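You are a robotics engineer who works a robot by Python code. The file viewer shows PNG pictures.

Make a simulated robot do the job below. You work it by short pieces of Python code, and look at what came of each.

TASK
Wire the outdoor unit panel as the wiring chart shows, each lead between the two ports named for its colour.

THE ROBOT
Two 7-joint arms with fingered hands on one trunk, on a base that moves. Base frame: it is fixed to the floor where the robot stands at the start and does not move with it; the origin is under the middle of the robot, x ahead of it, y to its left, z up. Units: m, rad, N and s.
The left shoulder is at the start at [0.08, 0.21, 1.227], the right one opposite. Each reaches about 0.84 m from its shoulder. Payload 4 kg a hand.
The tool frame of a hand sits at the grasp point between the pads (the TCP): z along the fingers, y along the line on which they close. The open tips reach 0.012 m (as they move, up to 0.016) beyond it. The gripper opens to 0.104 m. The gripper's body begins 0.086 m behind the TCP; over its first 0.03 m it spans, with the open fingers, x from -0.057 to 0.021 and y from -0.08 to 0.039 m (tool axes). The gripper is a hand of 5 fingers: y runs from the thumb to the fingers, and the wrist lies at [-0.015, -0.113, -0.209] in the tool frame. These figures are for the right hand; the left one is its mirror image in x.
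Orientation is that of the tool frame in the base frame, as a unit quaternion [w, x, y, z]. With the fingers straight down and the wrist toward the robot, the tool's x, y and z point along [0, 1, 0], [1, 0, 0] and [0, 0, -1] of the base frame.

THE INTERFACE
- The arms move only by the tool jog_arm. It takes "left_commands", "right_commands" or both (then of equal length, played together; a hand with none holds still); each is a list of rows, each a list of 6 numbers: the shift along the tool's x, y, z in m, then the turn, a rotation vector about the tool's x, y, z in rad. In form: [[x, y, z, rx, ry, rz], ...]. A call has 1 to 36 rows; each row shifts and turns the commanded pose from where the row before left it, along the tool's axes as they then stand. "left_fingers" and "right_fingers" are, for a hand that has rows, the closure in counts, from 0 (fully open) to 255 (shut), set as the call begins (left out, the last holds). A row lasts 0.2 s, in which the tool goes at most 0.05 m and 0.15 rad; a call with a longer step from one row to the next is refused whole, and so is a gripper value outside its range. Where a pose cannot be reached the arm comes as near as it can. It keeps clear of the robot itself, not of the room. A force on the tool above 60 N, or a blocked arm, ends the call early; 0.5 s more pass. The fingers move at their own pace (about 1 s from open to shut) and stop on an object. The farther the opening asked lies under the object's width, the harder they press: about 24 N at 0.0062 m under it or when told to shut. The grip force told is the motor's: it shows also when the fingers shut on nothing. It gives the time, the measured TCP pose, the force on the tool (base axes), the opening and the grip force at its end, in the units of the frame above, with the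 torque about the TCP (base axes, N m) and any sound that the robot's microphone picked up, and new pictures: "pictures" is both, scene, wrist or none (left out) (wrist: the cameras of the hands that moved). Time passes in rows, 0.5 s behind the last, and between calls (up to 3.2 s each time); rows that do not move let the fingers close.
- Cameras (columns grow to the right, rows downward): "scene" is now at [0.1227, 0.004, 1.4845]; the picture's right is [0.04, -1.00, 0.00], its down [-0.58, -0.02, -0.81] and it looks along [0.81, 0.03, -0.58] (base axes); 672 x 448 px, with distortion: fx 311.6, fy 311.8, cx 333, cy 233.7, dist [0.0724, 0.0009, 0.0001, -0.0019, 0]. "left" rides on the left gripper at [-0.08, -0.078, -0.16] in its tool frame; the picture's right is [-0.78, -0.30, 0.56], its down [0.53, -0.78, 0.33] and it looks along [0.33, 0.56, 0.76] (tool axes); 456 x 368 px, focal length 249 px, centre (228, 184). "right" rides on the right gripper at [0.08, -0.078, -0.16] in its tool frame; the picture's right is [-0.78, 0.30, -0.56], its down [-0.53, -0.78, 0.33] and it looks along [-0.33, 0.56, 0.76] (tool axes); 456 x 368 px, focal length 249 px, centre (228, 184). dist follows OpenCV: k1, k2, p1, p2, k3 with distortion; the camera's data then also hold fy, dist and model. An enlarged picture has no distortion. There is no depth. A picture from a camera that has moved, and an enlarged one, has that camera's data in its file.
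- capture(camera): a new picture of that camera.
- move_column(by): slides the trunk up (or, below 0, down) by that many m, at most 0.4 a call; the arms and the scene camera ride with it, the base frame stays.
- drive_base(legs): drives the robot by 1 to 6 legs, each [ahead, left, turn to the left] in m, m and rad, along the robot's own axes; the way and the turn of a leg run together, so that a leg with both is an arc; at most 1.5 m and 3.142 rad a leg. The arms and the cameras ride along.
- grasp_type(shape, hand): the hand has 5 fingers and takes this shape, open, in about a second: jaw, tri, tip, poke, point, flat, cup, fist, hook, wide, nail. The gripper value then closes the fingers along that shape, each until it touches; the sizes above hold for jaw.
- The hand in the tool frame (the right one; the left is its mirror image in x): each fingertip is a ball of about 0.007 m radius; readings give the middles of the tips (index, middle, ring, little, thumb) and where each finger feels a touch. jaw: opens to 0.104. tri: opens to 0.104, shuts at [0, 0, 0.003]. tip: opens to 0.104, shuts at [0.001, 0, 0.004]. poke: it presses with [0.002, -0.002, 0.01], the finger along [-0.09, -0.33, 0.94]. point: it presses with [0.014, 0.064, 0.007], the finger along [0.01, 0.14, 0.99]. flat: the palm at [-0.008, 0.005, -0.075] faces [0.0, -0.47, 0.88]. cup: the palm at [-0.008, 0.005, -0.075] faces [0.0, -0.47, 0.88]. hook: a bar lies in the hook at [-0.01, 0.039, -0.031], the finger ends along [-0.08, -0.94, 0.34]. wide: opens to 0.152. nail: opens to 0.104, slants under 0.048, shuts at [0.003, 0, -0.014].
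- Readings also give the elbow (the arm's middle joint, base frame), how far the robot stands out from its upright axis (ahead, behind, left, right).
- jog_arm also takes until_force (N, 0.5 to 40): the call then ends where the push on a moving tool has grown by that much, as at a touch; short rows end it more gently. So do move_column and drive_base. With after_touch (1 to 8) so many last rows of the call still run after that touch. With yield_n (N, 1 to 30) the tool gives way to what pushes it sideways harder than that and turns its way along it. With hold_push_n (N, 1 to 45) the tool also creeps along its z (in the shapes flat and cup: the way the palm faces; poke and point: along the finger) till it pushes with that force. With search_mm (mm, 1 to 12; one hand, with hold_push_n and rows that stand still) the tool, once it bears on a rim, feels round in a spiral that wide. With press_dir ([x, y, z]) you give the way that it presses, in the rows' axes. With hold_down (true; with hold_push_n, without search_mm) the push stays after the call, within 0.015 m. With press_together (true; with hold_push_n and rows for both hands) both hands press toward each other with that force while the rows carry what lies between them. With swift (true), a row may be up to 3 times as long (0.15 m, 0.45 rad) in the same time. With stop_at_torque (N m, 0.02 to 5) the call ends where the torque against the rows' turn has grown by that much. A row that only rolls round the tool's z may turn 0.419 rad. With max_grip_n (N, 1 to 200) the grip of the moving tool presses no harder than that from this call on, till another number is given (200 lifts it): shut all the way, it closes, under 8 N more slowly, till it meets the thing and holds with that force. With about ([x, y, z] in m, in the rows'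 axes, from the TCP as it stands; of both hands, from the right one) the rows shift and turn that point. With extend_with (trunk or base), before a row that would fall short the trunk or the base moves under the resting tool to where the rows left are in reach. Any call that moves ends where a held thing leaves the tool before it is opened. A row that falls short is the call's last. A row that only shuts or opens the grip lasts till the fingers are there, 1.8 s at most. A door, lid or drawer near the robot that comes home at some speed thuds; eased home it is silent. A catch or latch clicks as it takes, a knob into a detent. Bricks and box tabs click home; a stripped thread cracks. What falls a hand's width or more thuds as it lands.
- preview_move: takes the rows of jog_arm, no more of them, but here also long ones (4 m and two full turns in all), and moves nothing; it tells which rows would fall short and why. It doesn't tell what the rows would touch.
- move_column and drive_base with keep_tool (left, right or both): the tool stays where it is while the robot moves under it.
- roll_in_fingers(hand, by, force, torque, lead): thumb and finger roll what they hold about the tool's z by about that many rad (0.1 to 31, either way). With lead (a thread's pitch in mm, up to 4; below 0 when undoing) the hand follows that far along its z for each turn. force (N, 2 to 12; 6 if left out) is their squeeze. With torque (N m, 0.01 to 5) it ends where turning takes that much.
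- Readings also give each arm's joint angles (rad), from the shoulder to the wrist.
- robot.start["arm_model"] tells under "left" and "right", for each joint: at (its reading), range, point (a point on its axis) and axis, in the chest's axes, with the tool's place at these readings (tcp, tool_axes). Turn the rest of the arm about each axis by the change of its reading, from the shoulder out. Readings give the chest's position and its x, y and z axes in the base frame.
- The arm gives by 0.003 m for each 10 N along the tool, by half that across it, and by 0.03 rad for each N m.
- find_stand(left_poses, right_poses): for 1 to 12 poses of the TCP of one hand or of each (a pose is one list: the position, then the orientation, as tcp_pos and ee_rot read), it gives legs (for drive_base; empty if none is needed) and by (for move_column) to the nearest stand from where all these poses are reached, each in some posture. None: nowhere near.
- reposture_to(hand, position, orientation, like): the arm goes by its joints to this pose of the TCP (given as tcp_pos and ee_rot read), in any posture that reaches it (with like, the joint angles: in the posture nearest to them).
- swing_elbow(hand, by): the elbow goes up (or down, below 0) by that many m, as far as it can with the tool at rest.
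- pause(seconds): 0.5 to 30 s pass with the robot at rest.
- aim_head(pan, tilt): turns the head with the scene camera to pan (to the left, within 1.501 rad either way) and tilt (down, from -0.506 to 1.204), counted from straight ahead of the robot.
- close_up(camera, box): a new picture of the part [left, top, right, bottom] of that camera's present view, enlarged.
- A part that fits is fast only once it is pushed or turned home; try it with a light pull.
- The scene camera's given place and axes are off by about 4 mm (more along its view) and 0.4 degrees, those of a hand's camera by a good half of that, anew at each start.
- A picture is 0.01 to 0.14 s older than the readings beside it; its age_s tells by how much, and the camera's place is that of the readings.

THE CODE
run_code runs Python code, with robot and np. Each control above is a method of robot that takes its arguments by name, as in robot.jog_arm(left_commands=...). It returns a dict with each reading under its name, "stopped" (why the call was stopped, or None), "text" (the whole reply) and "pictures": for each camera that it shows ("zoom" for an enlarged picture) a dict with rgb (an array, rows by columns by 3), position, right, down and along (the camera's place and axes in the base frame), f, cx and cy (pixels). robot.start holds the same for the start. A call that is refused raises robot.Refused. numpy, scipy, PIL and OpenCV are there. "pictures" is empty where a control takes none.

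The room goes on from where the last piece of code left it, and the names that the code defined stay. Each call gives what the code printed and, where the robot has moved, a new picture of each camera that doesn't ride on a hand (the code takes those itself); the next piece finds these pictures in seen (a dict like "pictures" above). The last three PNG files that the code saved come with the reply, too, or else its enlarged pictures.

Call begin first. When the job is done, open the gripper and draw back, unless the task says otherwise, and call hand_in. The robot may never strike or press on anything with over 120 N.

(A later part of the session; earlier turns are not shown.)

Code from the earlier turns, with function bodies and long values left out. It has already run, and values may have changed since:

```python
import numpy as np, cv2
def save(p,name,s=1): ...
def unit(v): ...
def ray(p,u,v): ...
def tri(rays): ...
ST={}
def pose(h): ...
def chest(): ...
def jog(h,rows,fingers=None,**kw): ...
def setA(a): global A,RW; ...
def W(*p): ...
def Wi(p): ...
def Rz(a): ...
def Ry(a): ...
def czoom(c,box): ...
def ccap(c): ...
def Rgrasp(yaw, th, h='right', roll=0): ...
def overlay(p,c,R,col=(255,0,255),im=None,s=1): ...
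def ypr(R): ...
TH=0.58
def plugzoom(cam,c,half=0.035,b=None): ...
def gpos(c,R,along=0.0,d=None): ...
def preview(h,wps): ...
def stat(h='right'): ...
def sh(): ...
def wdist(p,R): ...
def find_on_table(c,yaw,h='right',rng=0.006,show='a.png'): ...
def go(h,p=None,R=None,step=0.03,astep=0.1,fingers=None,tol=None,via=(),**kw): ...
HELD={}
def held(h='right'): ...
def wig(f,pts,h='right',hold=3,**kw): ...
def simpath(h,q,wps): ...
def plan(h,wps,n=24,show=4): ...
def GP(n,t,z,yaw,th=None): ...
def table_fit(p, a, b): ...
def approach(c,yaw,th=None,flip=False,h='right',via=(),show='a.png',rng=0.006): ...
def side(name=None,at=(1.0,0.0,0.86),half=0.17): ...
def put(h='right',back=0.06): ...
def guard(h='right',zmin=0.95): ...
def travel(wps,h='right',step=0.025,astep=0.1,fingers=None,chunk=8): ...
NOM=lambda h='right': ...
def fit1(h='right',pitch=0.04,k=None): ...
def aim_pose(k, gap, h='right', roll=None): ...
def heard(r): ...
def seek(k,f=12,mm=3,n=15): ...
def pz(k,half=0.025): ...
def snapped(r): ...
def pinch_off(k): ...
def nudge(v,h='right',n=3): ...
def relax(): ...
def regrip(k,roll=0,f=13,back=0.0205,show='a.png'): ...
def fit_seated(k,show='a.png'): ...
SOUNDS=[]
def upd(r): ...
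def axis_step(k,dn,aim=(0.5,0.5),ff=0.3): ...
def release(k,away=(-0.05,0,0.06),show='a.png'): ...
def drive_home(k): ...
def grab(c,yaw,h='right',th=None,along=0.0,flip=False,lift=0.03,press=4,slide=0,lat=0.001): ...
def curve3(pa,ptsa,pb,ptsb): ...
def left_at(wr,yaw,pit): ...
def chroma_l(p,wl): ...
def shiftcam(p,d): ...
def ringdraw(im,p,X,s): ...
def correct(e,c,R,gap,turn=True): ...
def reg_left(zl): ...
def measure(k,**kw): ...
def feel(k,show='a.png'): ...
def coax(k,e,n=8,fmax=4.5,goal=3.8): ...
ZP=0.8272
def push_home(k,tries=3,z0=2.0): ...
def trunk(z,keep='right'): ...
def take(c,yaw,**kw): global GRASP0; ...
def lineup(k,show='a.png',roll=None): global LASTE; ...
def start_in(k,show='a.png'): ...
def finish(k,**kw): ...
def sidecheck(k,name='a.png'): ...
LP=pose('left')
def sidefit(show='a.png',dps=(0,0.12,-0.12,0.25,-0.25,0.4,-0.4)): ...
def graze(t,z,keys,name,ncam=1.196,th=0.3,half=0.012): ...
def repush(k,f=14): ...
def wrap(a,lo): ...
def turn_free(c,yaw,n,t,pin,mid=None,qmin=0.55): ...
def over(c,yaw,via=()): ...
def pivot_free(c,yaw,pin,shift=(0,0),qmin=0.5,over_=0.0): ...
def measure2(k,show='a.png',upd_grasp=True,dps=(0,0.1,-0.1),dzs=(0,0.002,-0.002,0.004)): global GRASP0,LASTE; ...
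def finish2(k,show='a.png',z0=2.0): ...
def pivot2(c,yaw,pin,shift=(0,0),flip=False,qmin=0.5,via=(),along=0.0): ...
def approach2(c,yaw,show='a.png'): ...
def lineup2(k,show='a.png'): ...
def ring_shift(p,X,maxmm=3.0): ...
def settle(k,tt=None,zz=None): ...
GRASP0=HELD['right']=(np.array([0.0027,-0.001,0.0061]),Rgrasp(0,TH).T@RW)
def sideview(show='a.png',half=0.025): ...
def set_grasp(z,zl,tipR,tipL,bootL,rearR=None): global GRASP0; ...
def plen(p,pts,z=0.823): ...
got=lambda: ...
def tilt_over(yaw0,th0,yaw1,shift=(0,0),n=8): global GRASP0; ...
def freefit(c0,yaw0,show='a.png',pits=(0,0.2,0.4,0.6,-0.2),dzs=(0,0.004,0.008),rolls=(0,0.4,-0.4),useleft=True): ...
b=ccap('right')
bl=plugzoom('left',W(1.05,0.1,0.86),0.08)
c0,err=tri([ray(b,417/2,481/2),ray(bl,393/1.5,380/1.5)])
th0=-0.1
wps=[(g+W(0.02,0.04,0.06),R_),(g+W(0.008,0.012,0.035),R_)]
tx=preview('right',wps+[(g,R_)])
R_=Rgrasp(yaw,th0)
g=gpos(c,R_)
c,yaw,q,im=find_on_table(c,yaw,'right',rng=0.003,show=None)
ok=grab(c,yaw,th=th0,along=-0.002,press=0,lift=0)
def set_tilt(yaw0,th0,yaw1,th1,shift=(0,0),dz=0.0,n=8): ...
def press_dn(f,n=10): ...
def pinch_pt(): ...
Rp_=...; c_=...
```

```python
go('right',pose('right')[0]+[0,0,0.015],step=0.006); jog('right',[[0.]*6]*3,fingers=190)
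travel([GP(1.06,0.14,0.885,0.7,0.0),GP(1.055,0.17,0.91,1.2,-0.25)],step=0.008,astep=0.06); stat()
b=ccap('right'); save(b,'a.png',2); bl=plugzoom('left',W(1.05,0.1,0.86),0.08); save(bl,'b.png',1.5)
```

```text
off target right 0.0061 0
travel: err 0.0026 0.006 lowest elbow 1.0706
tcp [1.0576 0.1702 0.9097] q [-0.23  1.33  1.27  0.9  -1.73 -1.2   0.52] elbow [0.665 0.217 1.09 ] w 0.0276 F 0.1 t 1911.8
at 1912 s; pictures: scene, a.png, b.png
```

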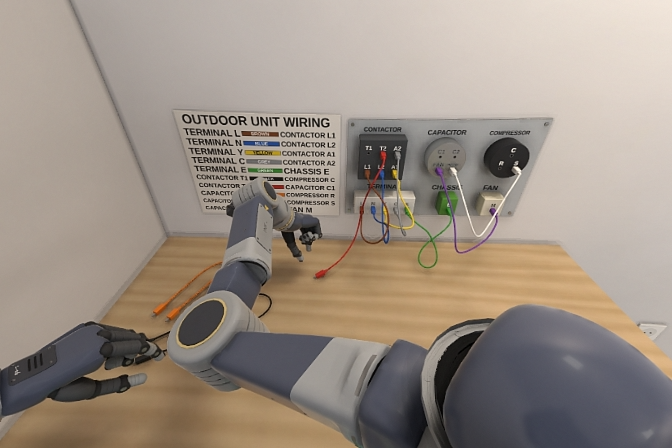

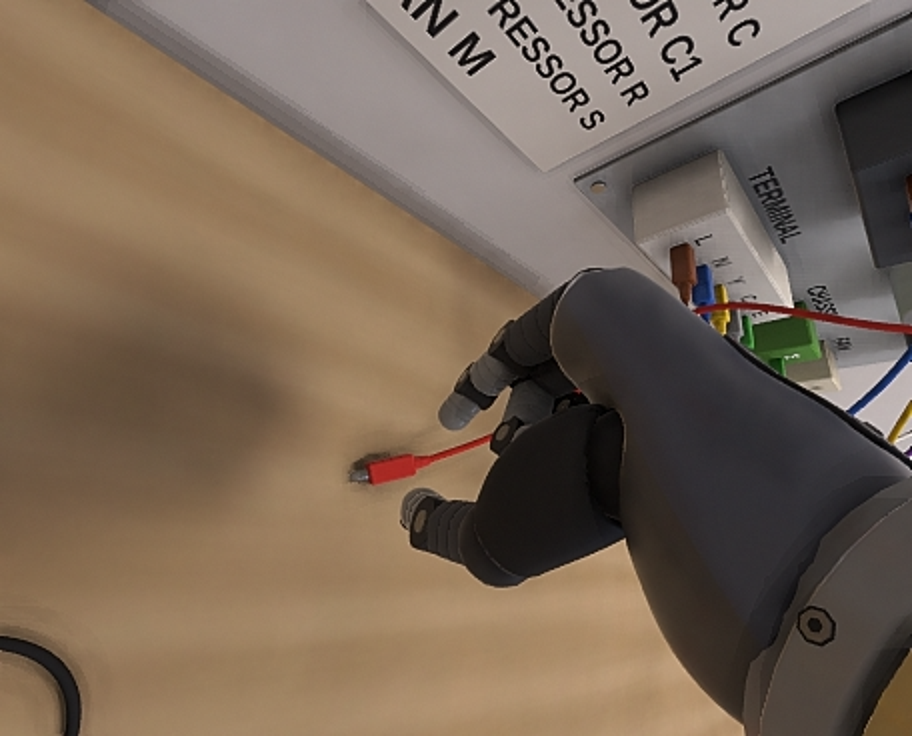

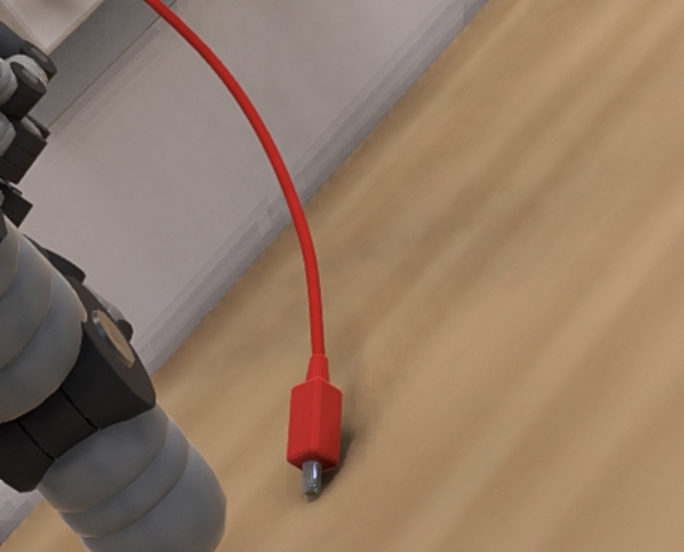

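```python
c0,err=tri([ray(b,392/2,469/2),ray(bl,315/1.5,425/1.5)]); T,_=tri([ray(b,350/2,477/2),ray(bl,311/1.5,498/1.5)]); Bt,_=tri([ray(b,430/2,460/2),ray(bl,319/1.5,356/1.5)])
d=unit(Wi(T)-Wi(Bt)); print(Wi(c0),Wi(T),Wi(Bt),'yaw',np.arctan2(d[1],d[0]),'pitch',np.arcsin(d[2]))
c_,Rp_=freefit(c0,np.arctan2(d[1],d[0]),pits=(-0.2,-0.35,-0.5),dzs=(0,),rolls=(0,0.4,-0.4,0.78))
zs=czoom('scene',[305,170,425,290]); save(zs,'b.png',1.5); bl2=ccap('left'); save(bl2,'c.png',2)
```

```text
[1.0626 0.13   0.8321] [1.0564 0.1494 0.8213] [1.0696 0.1107 0.8421] yaw 1.8994612558149138 pitch -0.4704385755186804
[1.0624 0.1299 0.8322] [ 1.92 -0.42 -0.04] 0.7
[1.0624 0.1299 0.8322] [ 1.92 -0.42 -0.04] 0.7
[1.0624 0.1299 0.8322] [ 1.92 -0.42  1.53] 0.71
[1.0624 0.1299 0.8322] [ 1.92 -0.42 -0.04] 0.71
at 1912 s; pictures: a.png, b.png, c.png
```

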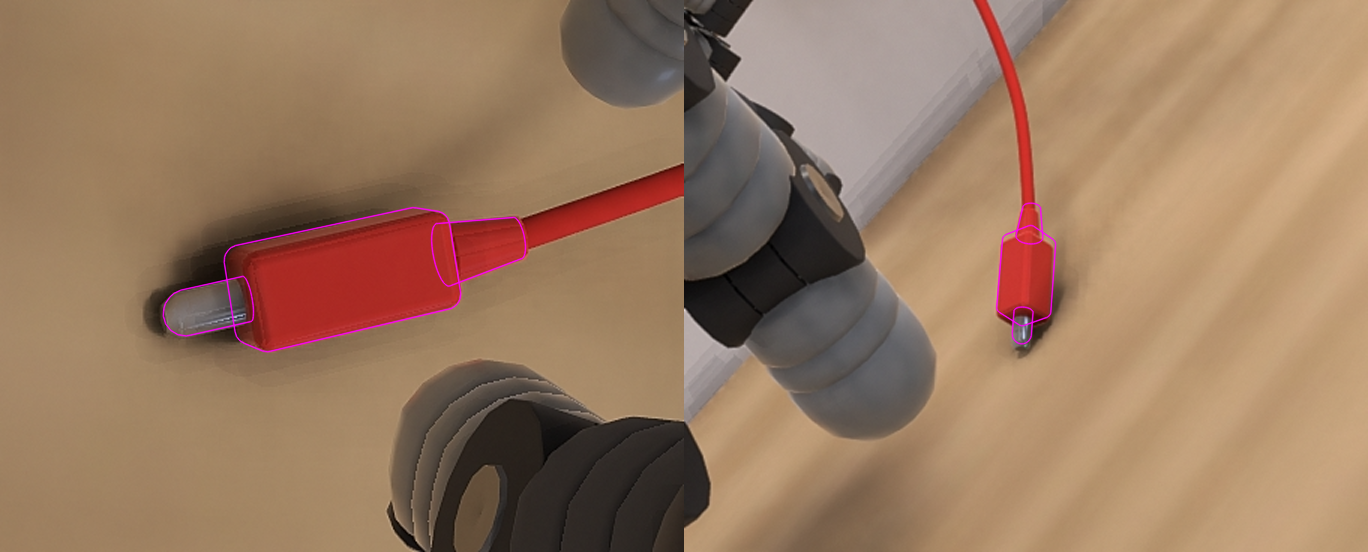

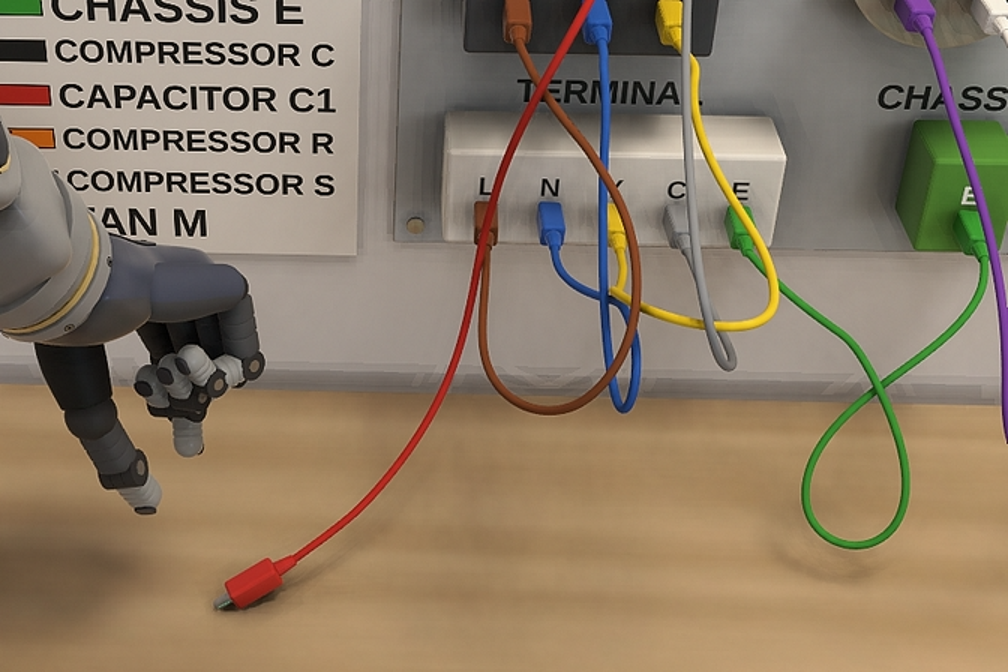

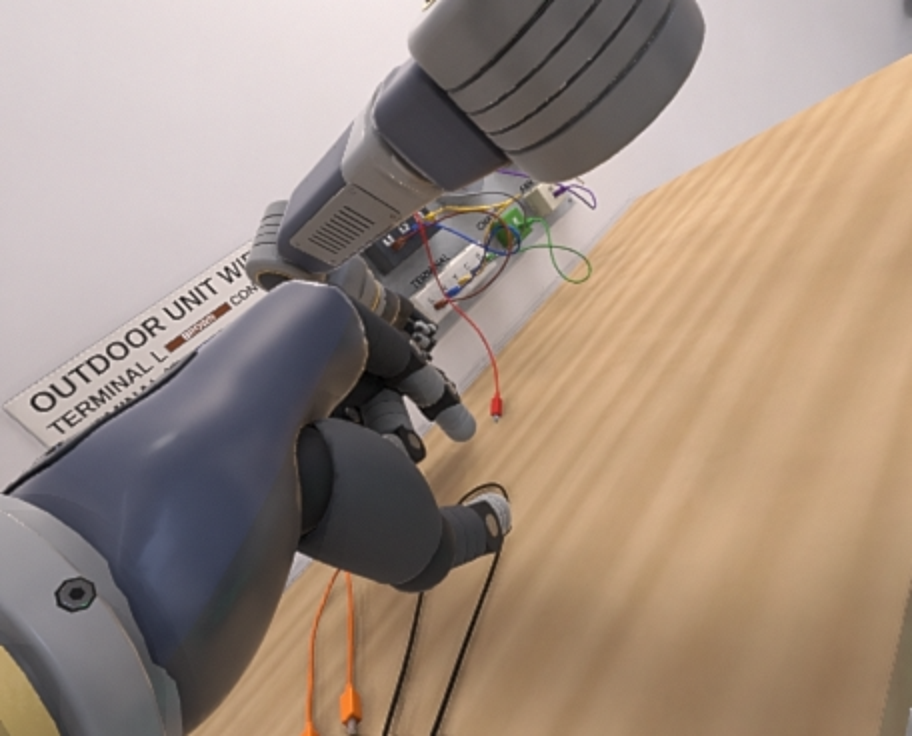

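```python
def pose_for(c,Rp,back=0.003,up=0.0012,th=None):
    y,p,_=ypr(Rp); R=Rgrasp(y,(TH if th is None else th)+p); Rq=RW@Rz(y)@Ry(-p)
    return c+Rq@[-back,0,up]-R@[0.0005,-0.001,0.0038],R
def pinch_free(c,Rp,**kw):
    global GRASP0
    g,R=pose_for(c,Rp,**kw); go('right',g,R,step=0.004,tol=0.001)
    jog('right',[[0.]*6]*3,fingers=255,max_grip_n=200)
    y,p,_=ypr(Rp); Rq=RW@Rz(y)@Ry(-p); tp,tR=pose('right'); ft=np.array(ST['right_fingertips']); cl=tR.T@(c-tp); cl[1]=(ft[0][1]+ft[4][1])/2
    GRASP0=HELD['right']=(cl,tR.T@Rq); print('held',(cl*1000).round(1),'w',ST['right_gripper_width'],'tips in plug',[(Rq.T@(tp+tR@ft[i]-c)*1000).round(1) for i in (0,4)])
g,R_=pose_for(c_,Rp_,th=0.55)
wps=[(g+W(-0.015,0.03,0.06),R_),(g+W(-0.003,0.005,0.022),R_)]
tx=preview('right',wps+[(g,R_)]); print(tx[:60])
if tx.startswith('every') and travel(wps,step=0.008,astep=0.07,fingers=195):
    c_,Rp_=freefit(c_,1.92,pits=(-0.42,-0.3),dzs=(0,),rolls=(0,),show='a.png'); stat()
```

```text
every row is in reach
right fingertips at the last pose, as 
travel: err 0.0007 0.004 lowest elbow 1.1104
[1.0654 0.1318 0.8286] [ 1.93 -0.42 -0.06] 0.58
[1.0654 0.1318 0.8286] [ 1.93 -0.42 -0.06] 0.59
tcp [1.0615 0.1321 0.8595] q [-0.07  1.38  1.68  1.27 -0.81 -1.08 -0.94] elbow [0.706 0.2   1.11 ] w 0.024 F 0.0 t 1916.8
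at 1917 s; pictures: scene, a.png
```

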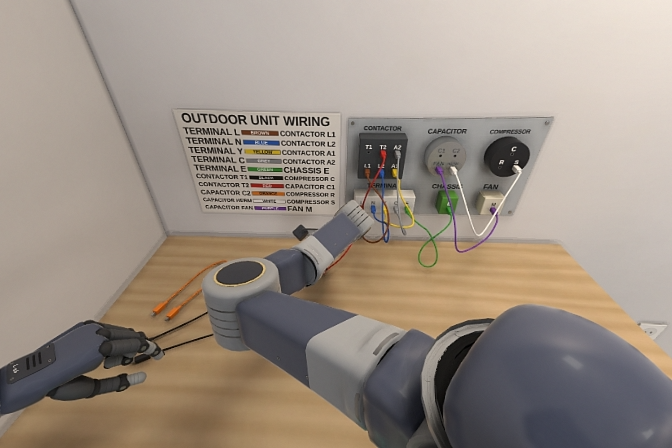

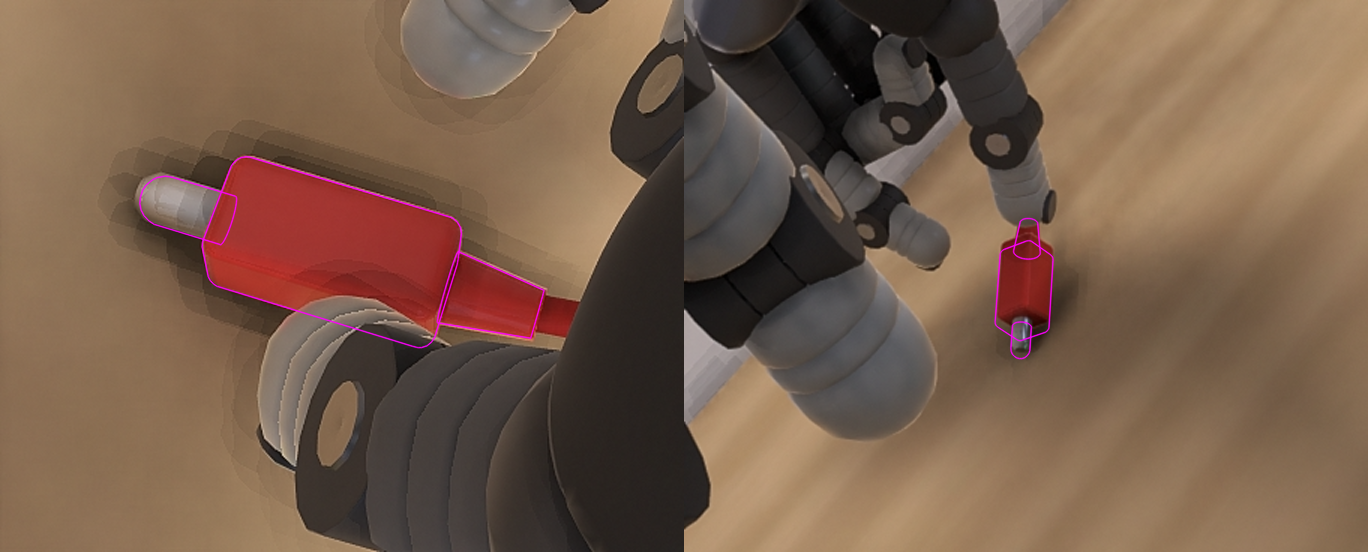

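```python
cam=ccap('right')['position']; rr=unit(cam-c_); c_=c_+rr*(0.832-c_[2])/rr[2]; print(Wi(c_))
g,R_=pose_for(c_,Rp_,th=0.55); go('right',g+[0,0,0.010],R_,step=0.005,tol=0.001,fingers=200)
pinch_free(c_,Rp_,th=0.55)
go('right',pose('right')[0]+[0,0,0.03],step=0.008)
cc,Rp=held('right'); z=plugzoom('right',cc,0.03); zl=plugzoom('left',cc,0.03); save(np.concatenate([overlay(z,cc,Rp,s=1.5),overlay(zl,cc,Rp,s=1.5)],1),'a.png'); stat()
```

```text
[1.0637 0.1323 0.832 ]
off target right 0.0032 0.008
held [2.  1.  5.2] w 0.0087 tips in plug [array([-1.5, -9.1,  1.1]), array([-3.6, 11.4,  1.5])]
tcp [1.0652 0.1292 0.8674] q [-0.05  1.4   1.66  1.25 -0.83 -1.1  -0.94] elbow [0.711 0.197 1.11 ] w 0.0087 F 23.6 t 1924.5
at 1925 s; pictures: scene, a.png
```

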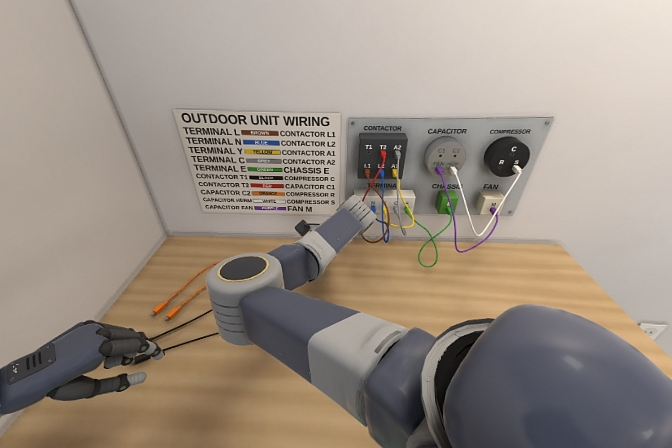

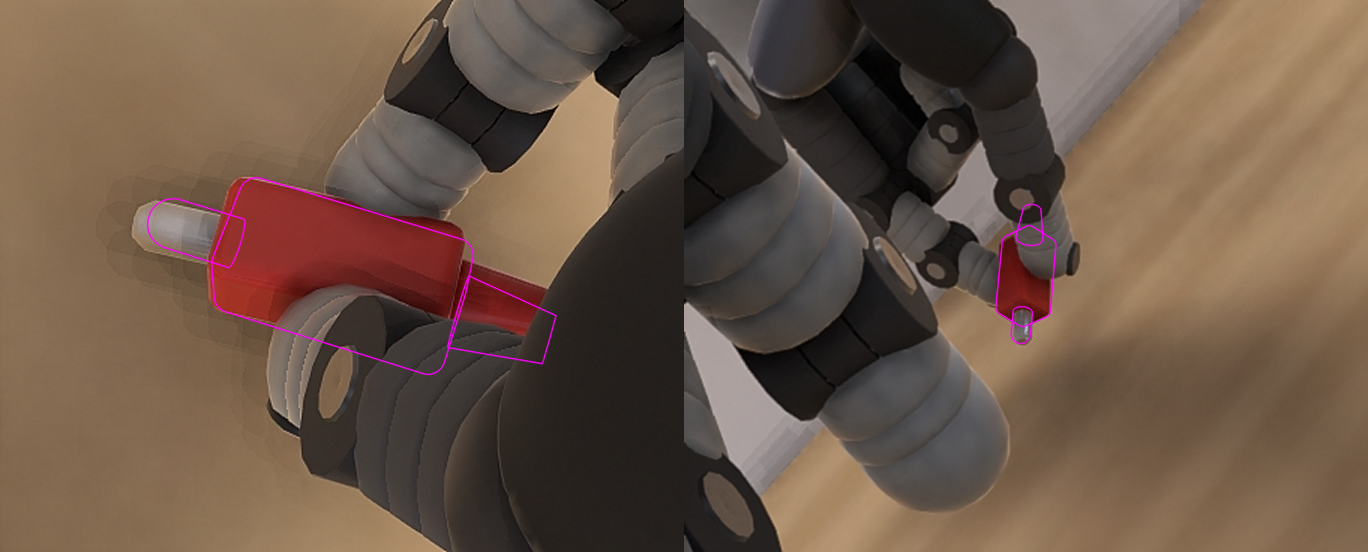

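```python
k='C1'
wps=[GP(1.01,0.12,0.94,1.5,0.35),GP(0.98,0.05,1.04,0.9),GP(0.99,-0.06,1.10,0.5)]
print(preview('right',wps)[:60]); ok=travel(wps,step=0.012,astep=0.07)
if ok:
    upd(robot.move_column(by=0.07)); ok=travel([GP(1.05,-0.14,1.16,0.45),GP(1.11,-0.165,1.145,0.45)],step=0.012,astep=0.07); stat()
    travel([(W(0.86,0.30,1.08),LP[1])],h='left')
    z,zl=sideview(); save(ccap('left'),'c.png',1.5)
```

```text
every row is in reach
right fingertips at the last pose, as 
travel: err 0.0026 0.007 lowest elbow 1.1643
travel: err 0.0022 0.004 lowest elbow 1.3026
tcp [ 1.1087 -0.1636  1.144 ] q [ 0.25  1.79  1.57  1.41 -1.39 -0.85  0.28] elbow [0.769 0.124 1.303] w 0.0084 F 24.0 t 1938.2
travel: err 0.0036 0.003 lowest elbow 1.0785
reg [3.8344 0.1072] 4 -> mm [1.7376 0.0486]
at 1941 s; pictures: scene, a.png, b.png, c.png
```

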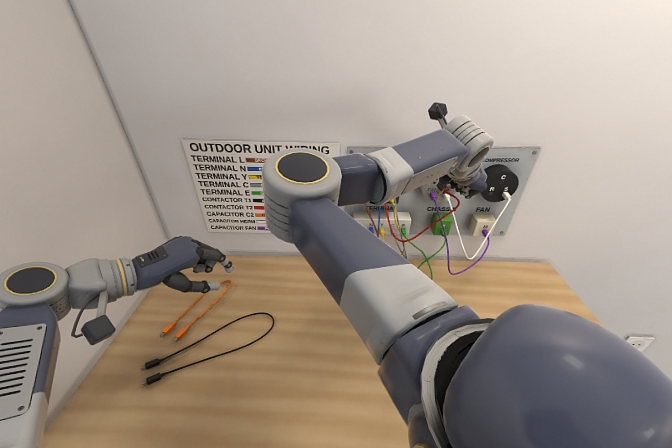

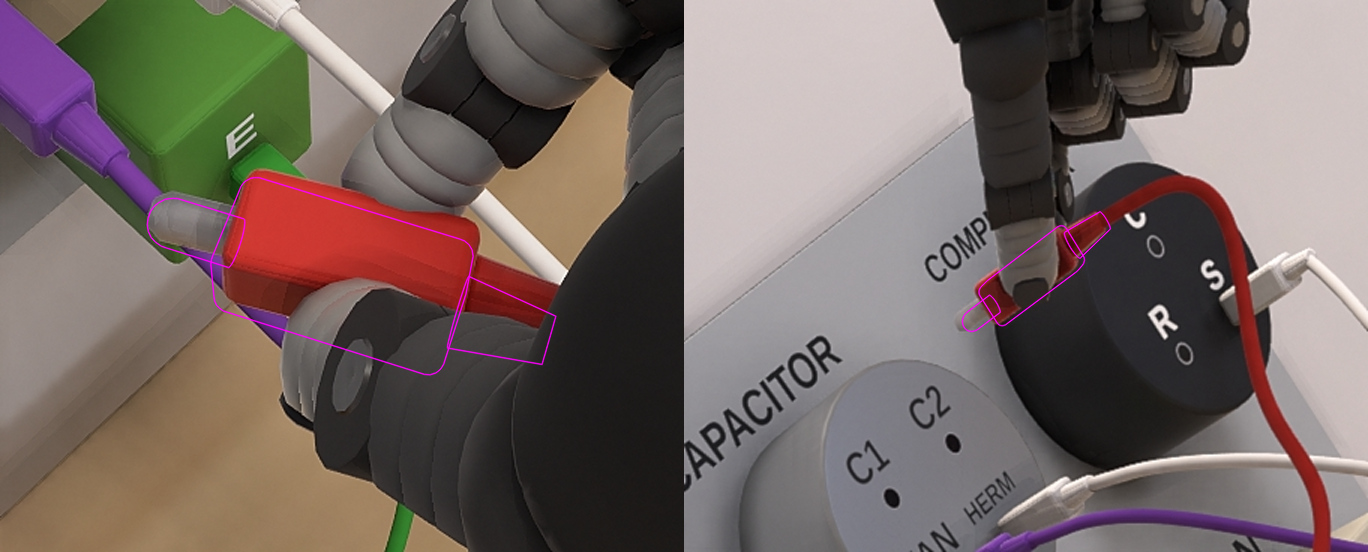

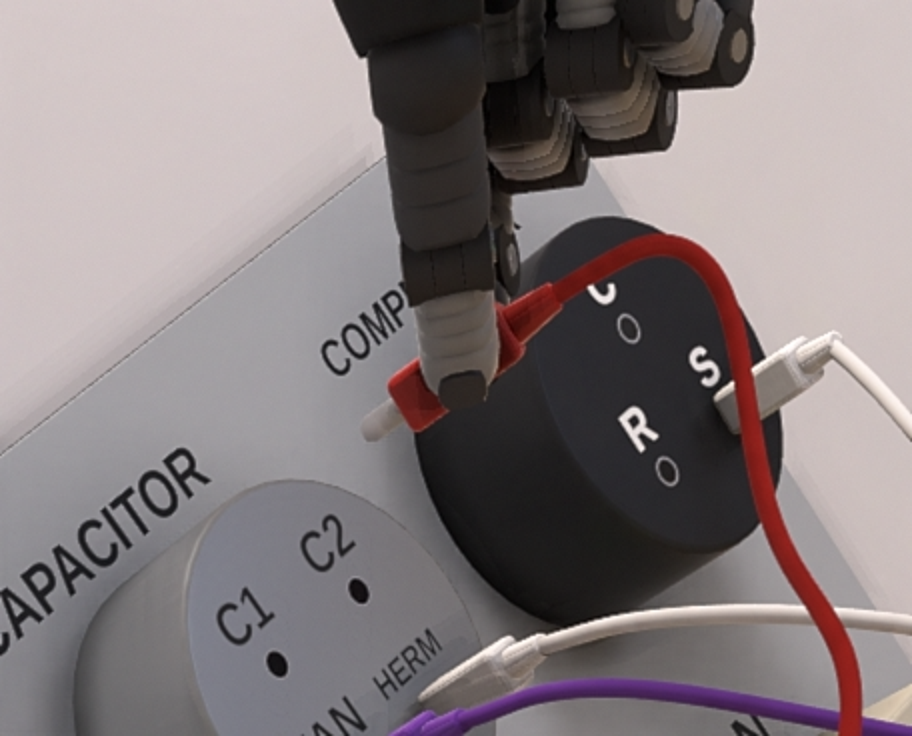

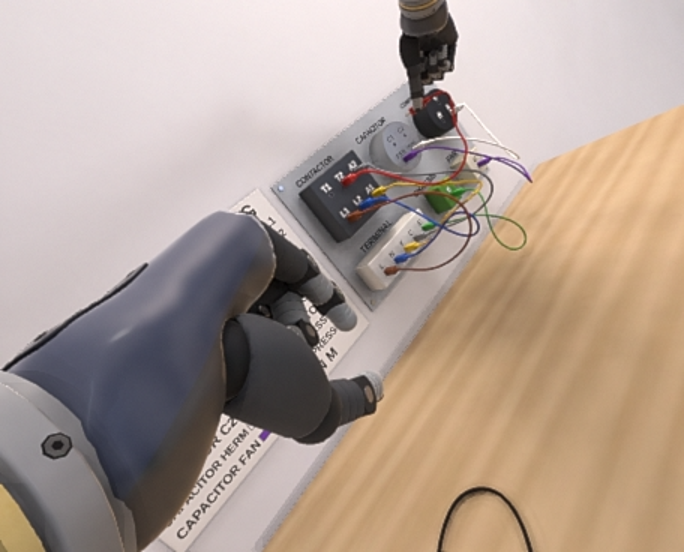

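```python
cl,Rl=HELD['right']; HELD['right']=(cl,Rl@Rz(0.04))
set_grasp(z,zl,(149/1.5,214/1.5),(365/2,437/2),(556/2,294/2))
travel([GP(1.13,-0.171,1.135,0),aim_pose(k,0.03)],step=0.008,astep=0.06)
e=lineup(k,show='b.png'); sidecheck(k); print(pinch_off(k))
```

```text
tip shift [ 0.8 -0.2  0.9] [0.0008 0.0008] len 0.0447 pitch 0.033 was [ 0.491  0.028 -0.01 ]
held [3.  1.5 4.9]
travel: err 0.0017 0.008 lowest elbow 1.237
held [3.7 0.8 5.4] tip-hole [-11.6  -0.4   1.8] yaw,pitch [0.003 0.002] q 0.48 ring [0.6 0.6 0. ] 0.52 left [3.7 0.1] 3 g 23.8
held [2.4 0.5 4.6] tip-hole [-5.8 -1.2  0.8] yaw,pitch [0.002 0.002] q 0.48 ring [0.  0.5 0. ] 0.52 left [ 3.9 -0. ] 3 g 23.7
held [4.7 1.1 6. ] tip-hole [-3.5 -0.6 -1.9] yaw,pitch [0.004 0.002] q 0.48 ring [1.1 0.5 0. ] 0.48 left [ 4.  -0.1] 3 g 24.1
held [3.6 0.9 5.3] tip-hole [-3.7  0.5 -0.7] yaw,pitch [0.005 0.002] q 0.46 ring [0.9 1.1 0. ] 0.48 left [3.7 0. ] 2 g 24.0
[-28.8912   2.3329   0.0298]
at 1949 s; pictures: scene, b.png, a.png
```

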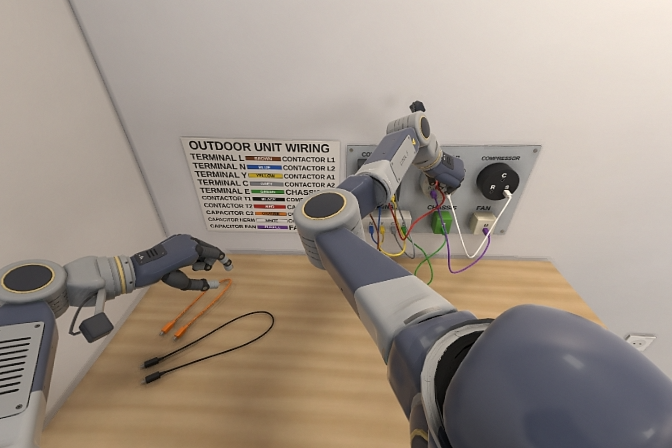

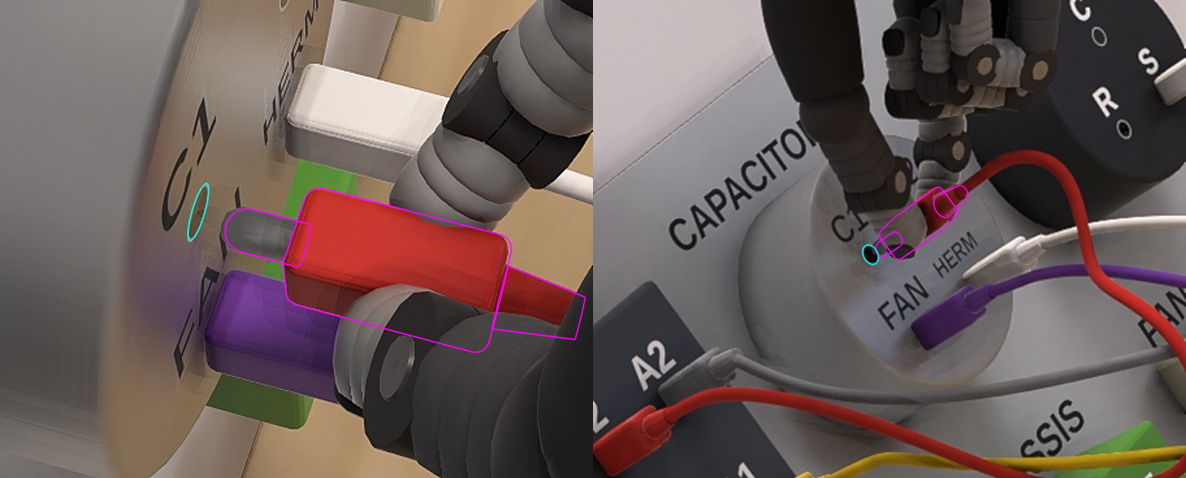

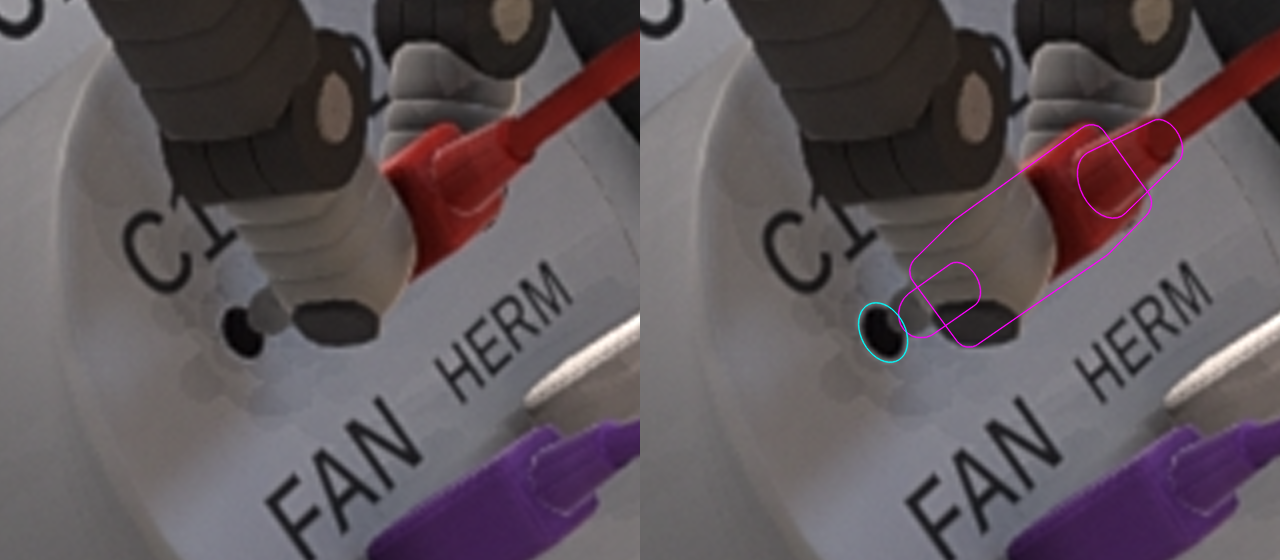

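```python
def sweep_home(k,tgts,f=13):
    n0=len(SOUNDS); got=lambda: any('snap' in s for t,s in SOUNDS[n0:])
    for tgt in tgts:
        o=pinch_off(k); d=np.clip(np.array(tgt)-o[1:],-3,3.5)
        wig(f,[tuple(d*s) for s in np.linspace(0.12,1,8)],hold=3); print(pinch_off(k).round(1))
        if got(): return True
    return False
e=start_in(k,show='b.png')
if e[0]>1.6: finish2(k,z0=1.3)
```

```text
first touch: tip by arm [ 2.  -0.3 -0.3] F [-0.6 -0.6  0.4] pinch [-23.4   1.1   0.8]
held [3.4 1.3 5.2] tip-hole [ 1.5 -0.3 -0.3] yaw,pitch [0.004 0.002] q 0.49 ring [1.1 0.7 0. ] 0.4 left [ 4.  -0.2] 3 g 23.7
  tip [ 2.1 -1.4  0.2] F [-1.7  0.  -0.6] g 23.5
  tip [ 2.4 -0.8  0.3] F [-3.5 -0.6  0.1] g 24.1
  tip [ 3.6 -1.3 -0.8] F [-4.2  0.2 -0.2] g 23.8
  tip [ 3.6 -1.3 -0.7] F [-4.   0.1 -0. ] g 24.0
  tip [ 3.4 -1.  -1.3] F [-2.8 -0.5  0.3] g 24.0
  tip [ 3.7 -1.5 -1. ] F [-4.3  0.   0.1] g 23.8
  tip [ 3.7 -1.5 -1. ] F [-4.3 -0.2  0. ] g 23.7
held [2.2 0.8 4.5] tip-hole [ 2.4 -0.5 -1. ] yaw,pitch [0.032 0.003] q 0.49 ring [0.7 0.9 0. ] 0.4 left [-0.4 -3.8] 2 g 23.7
moved [3.5237 0.379  2.3   ] F [-11.0003  -1.2627  -0.3   ] [-10.4883  -1.5788   0.05  ] w 0.0083 24.1
  pinch [-18.2   0.9   1.8]
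>> 1963.2 heard: snap
moved [ 2.9678  1.8006 -1.4   ] F [-9.3724 -1.2522  0.3   ] [-9.0437 -1.7384 -0.18  ] w 0.0083 23.8
['heard: snap']
  pinch [-14.7   2.9   0.2]
moved [ 0.8072 -2.28   -0.6   ] F [-12.9778  -0.397    0.6   ] [-12.0467  -0.3621   0.14  ] w 0.0083 24.0
moved [0. 0. 0.] F [-13.6132   0.0228   0.    ] [-13.2936   0.6662  -0.16  ] w 0.0083 23.9
  settle pinch [-13.6   0.4  -0.2]
C1 snap True
at 1973 s; pictures: scene, b.png, a.png
```

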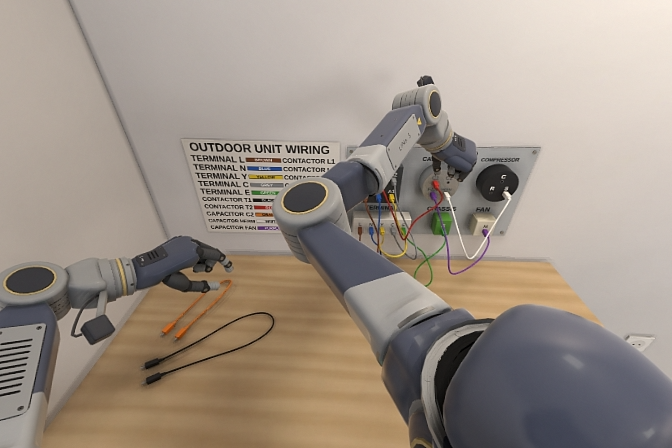

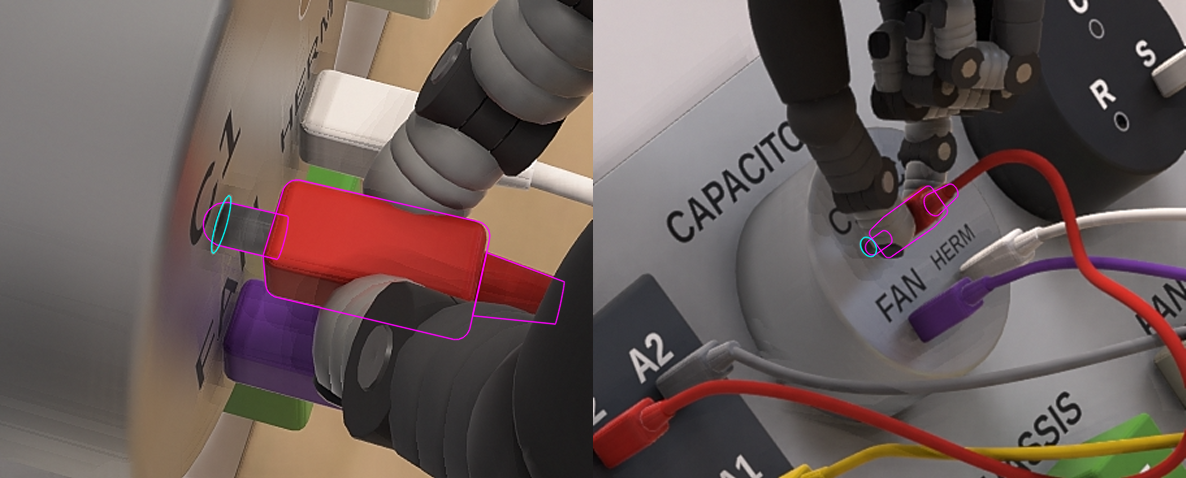

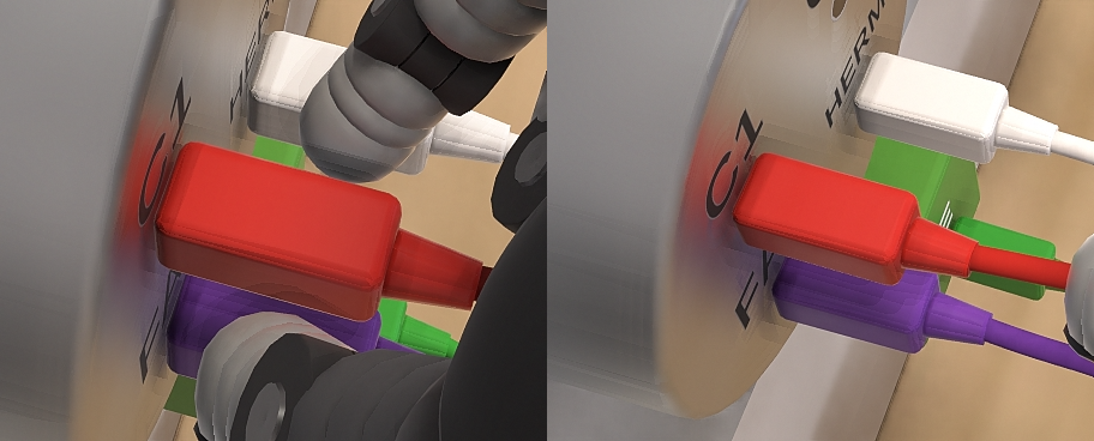

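```python
travel([GP(1.0,-0.12,1.20,0.2),GP(0.92,-0.05,1.12,0.8)])
wl=[(W(0.66,0.34,1.06),LP[1]),(W(0.50,0.34,0.95),LP[1])]
print('wrist off',Wi(LP[1]@[0.015,-0.113,-0.209]),'cam off',Wi(LP[1]@[-0.08,-0.078,-0.16])); tx=preview('left',wl); print(tx[:300])
if tx.startswith('every'): travel(wl,h='left'); stat('left')
sc=ccap('scene'); zs=czoom('scene',[120,265,300,400]); save(zs,'a.png',1.6)
```

```text
travel: err 0.0038 0.006 lowest elbow 1.311
wrist off [-0.1329  0.1751  0.0913] cam off [-0.1663  0.0689  0.0754]
every row is in reach
left fingertips at the last pose, as now bent (base frame): [[0.444, 0.413, 0.958], [0.411, 0.452, 0.983], [0.415, 0.469, 0.988], [0.418, 0.481, 0.993], [0.42, 0.433, 0.935]]
travel: err 0.002 0.003 lowest elbow 0.9382
tcp [0.4983 0.3405 0.949 ] q [ 0.08  0.07  0.24  1.79  1.41 -1.99 -1.36] elbow [0.234 0.263 0.938] w 0.0243 F 0.1 t 1982.7
at 1983 s; pictures: scene, a.png
```

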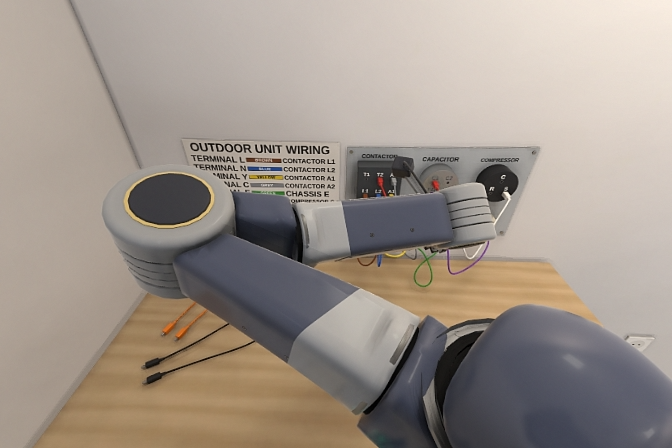

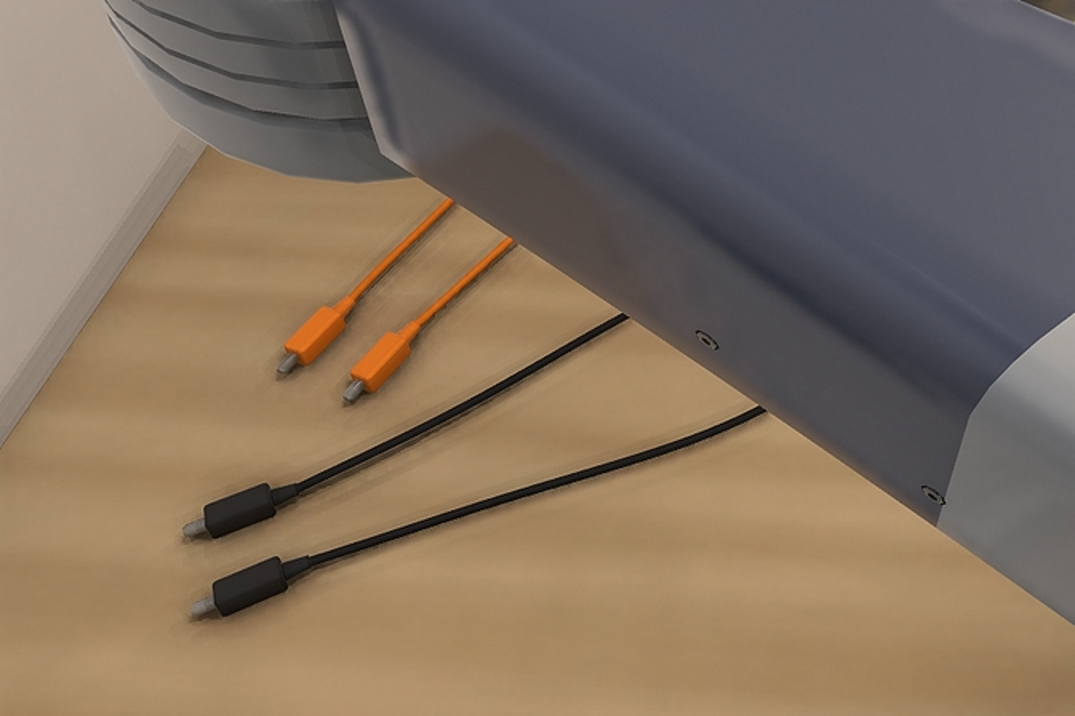

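```python
co,yo=table_fit(zs,(381/1.6,360/1.6),(346/1.6,400/1.6)); ck,yk=table_fit(zs,(250/1.6,585/1.6),(193/1.6,611/1.6))
wps=[GP(0.88,0.15,1.08,1.6,0.3),GP(0.88,0.30,1.05,2.2,0.1)]
tx=preview('right',wps); print(tx[:100])
if tx.startswith('every'): travel(wps); stat()
b=ccap('right'); save(b,'a.png',2)
for th_ in (0,0.3,TH): print(th_,wdist(*GP(*Wi(co),yo,th_)),wdist(*GP(*Wi(ck),yk,th_)))
```

```text
[0.9226 0.4688 0.8272] 2.77
[0.8101 0.4768 0.8272] 2.08
every row is in reach
right fingertips at the last pose, as now bent (base frame): [[0.822, 0.462, 1
travel: err 0.0029 0.009 lowest elbow 1.2597
tcp [0.8792 0.2985 1.0476] q [-0.77  1.65  1.57  1.68 -1.11 -1.18 -0.84] elbow [0.514 0.263 1.26 ] w 0.0159 F 0.1 t 1988.0
0 0.577725870273164 0.5254581995862714
0.3 0.6066168375781483 0.4998016324815021
0.58 0.6407822986103627 0.49184055744600513
at 1988 s; pictures: scene, a.png
```

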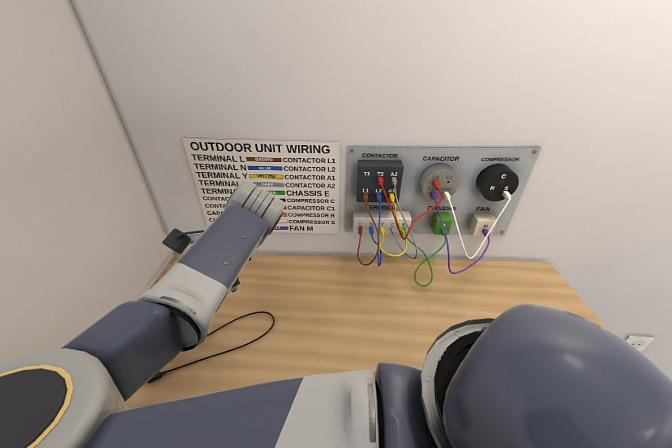

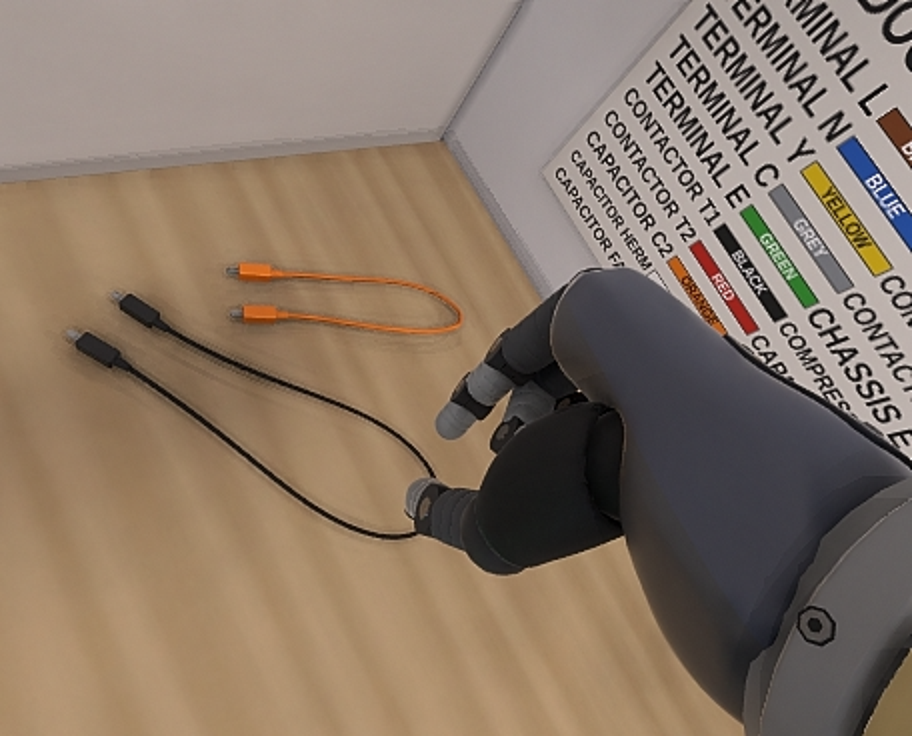

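```python
h2=lambda L:[(u/2,v/2) for u,v in L]
print('orange',plen(b,h2([(287,316),(330,322),(380,328),(420,331),(450,330),(461,322),(457,306),(438,292),(410,284),(370,280),(330,277),(282,274)]),z=0.828))
print('black',plen(b,h2([(128,367),(180,405),(240,450),(290,490),(340,522),(380,535),(415,533),(436,515),(440,492),(428,465),(400,436),(360,412),(300,388),(240,366),(168,329)])))
co,yo=table_fit(b,(260/2,314/2),(231/2,314/2)); print(Wi(chest()[0]) if isinstance(chest(),tuple) else chest())
```

```text
orange (np.float64(0.3751615917297137), array([0.9435, 0.4592, 0.828 ]), array([0.9578, 0.4978, 0.828 ]))
black (np.float64(0.5593306139937787), array([0.8228, 0.459 , 0.823 ]), array([0.8573, 0.4788, 0.823 ]))
[0.9232 0.4672 0.8272] 2.78
[0.3222 0.0606 1.2372]
at 1988 s; pictures: none, as the robot has not moved
```

```python
upd(robot.move_column(by=-0.07)); stat('left')
wps=[GP(*Wi(co+[0,0,0.09]),yo,0)]
tx=preview('right',wps+[GP(*Wi(co+[0,0,0.003]),yo,0)]); print(tx[:100])
if tx.startswith('every') and travel(wps,step=0.018,astep=0.08):
    c,yaw,q=approach(co,yo,0); stat()
```

```text
tcp [0.5005 0.3407 0.8803] q [ 0.09  0.07  0.23  1.79  1.41 -2.   -1.36] elbow [0.239 0.263 0.868] w 0.0243 F 0.2 t 1989.4
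every row is in reach
right fingertips at the last pose, as now bent (base frame): [[0.829, 0.641, 0
travel: err 0.0039 0.002 lowest elbow 1.1516
off target right 0.003 0.001
fit [0.9217 0.4695 0.8271] yaw 2.785 q 0.95
off target right 0.003 0.006
fit [0.9221 0.469  0.8271] yaw 2.781 q 0.77
tcp [0.918  0.468  0.8477] q [-0.41  1.39  1.66  0.73 -0.98 -0.95 -0.99] elbow [0.618 0.244 1.115] w 0.0206 F 0.0 t 1995.2
at 1995 s; pictures: scene, a.png
```

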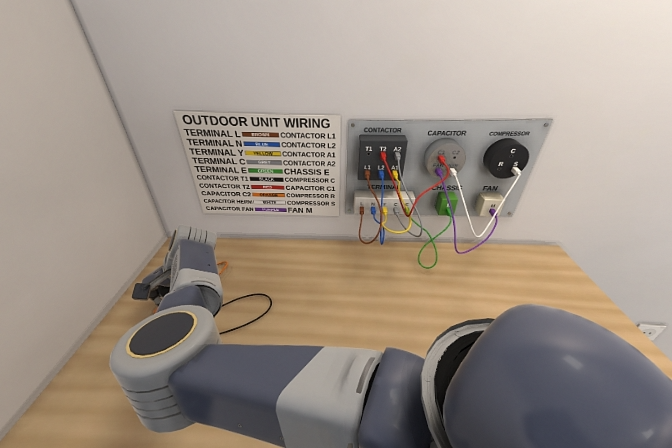

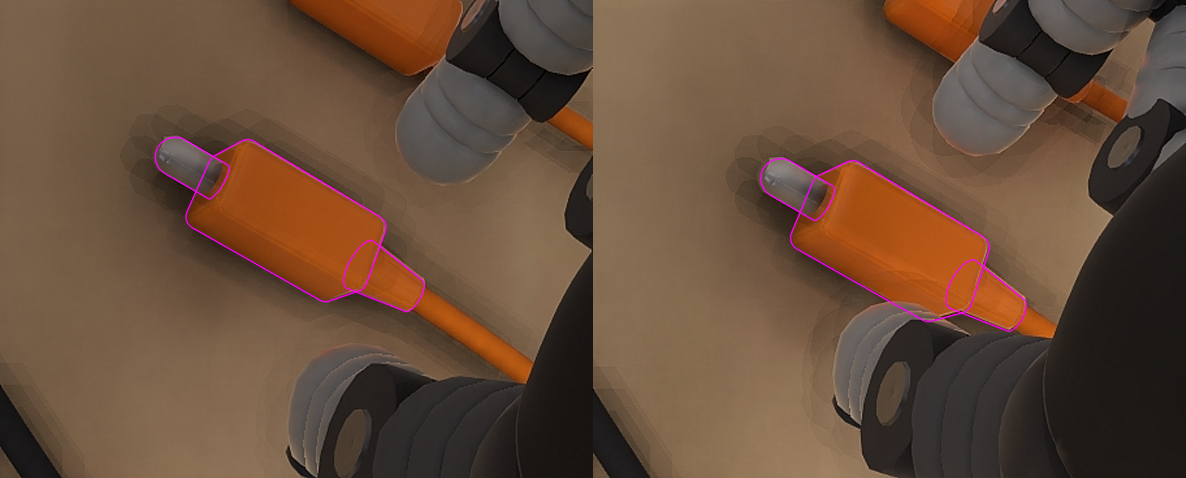

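```python
ok=grab(c,yaw,th=0,press=0,along=-0.001)
if ok:
    ok=travel([GP(0.94,0.43,0.97,2.6,0),GP(0.96,0.38,1.07,2.2,0)],step=0.014,astep=0.07)
    upd(robot.move_column(by=0.19)); z0=pose('right')[0][2]
    b1=ccap('right')['rgb']
    wps=[GP(0.93,0.15,z0,1.7,0),GP(0.88,-0.10,z0,1.3,0),GP(0.83,-0.27,z0,1.1,0)]
    tx=preview('right',wps); print(tx[:100])
    if tx.startswith('every'): ok=travel(wps,step=0.016,astep=0.07); upd(robot.pause(seconds=1)); stat()
    b=ccap('right'); save(np.concatenate([b1,b['rgb']],1),'a.png',1.5); save(ccap('left'),'b.png',1.5)
```

```text
touch at [0.9234 0.4689 0.832 ] aim [0.9233 0.4696 0.833 ]
z 0.8332 w 0.0044 in hand [0.003  0.0003 0.0061] Fz 0.0
travel: err 0.0032 0.003 lowest elbow 1.1645
every row is in reach
right fingertips at the last pose, as now bent (base frame): [[0.873, -0.121, 
travel: err 0.0022 0.003 lowest elbow 1.395
tcp [ 0.8281 -0.2709  1.2596] q [ 0.52  1.87  1.3   1.97 -1.33 -1.52 -1.28] elbow [0.797 0.053 1.438] w 0.0044 F 23.8 t 2023.3
at 2024 s; pictures: scene, a.png, b.png
```

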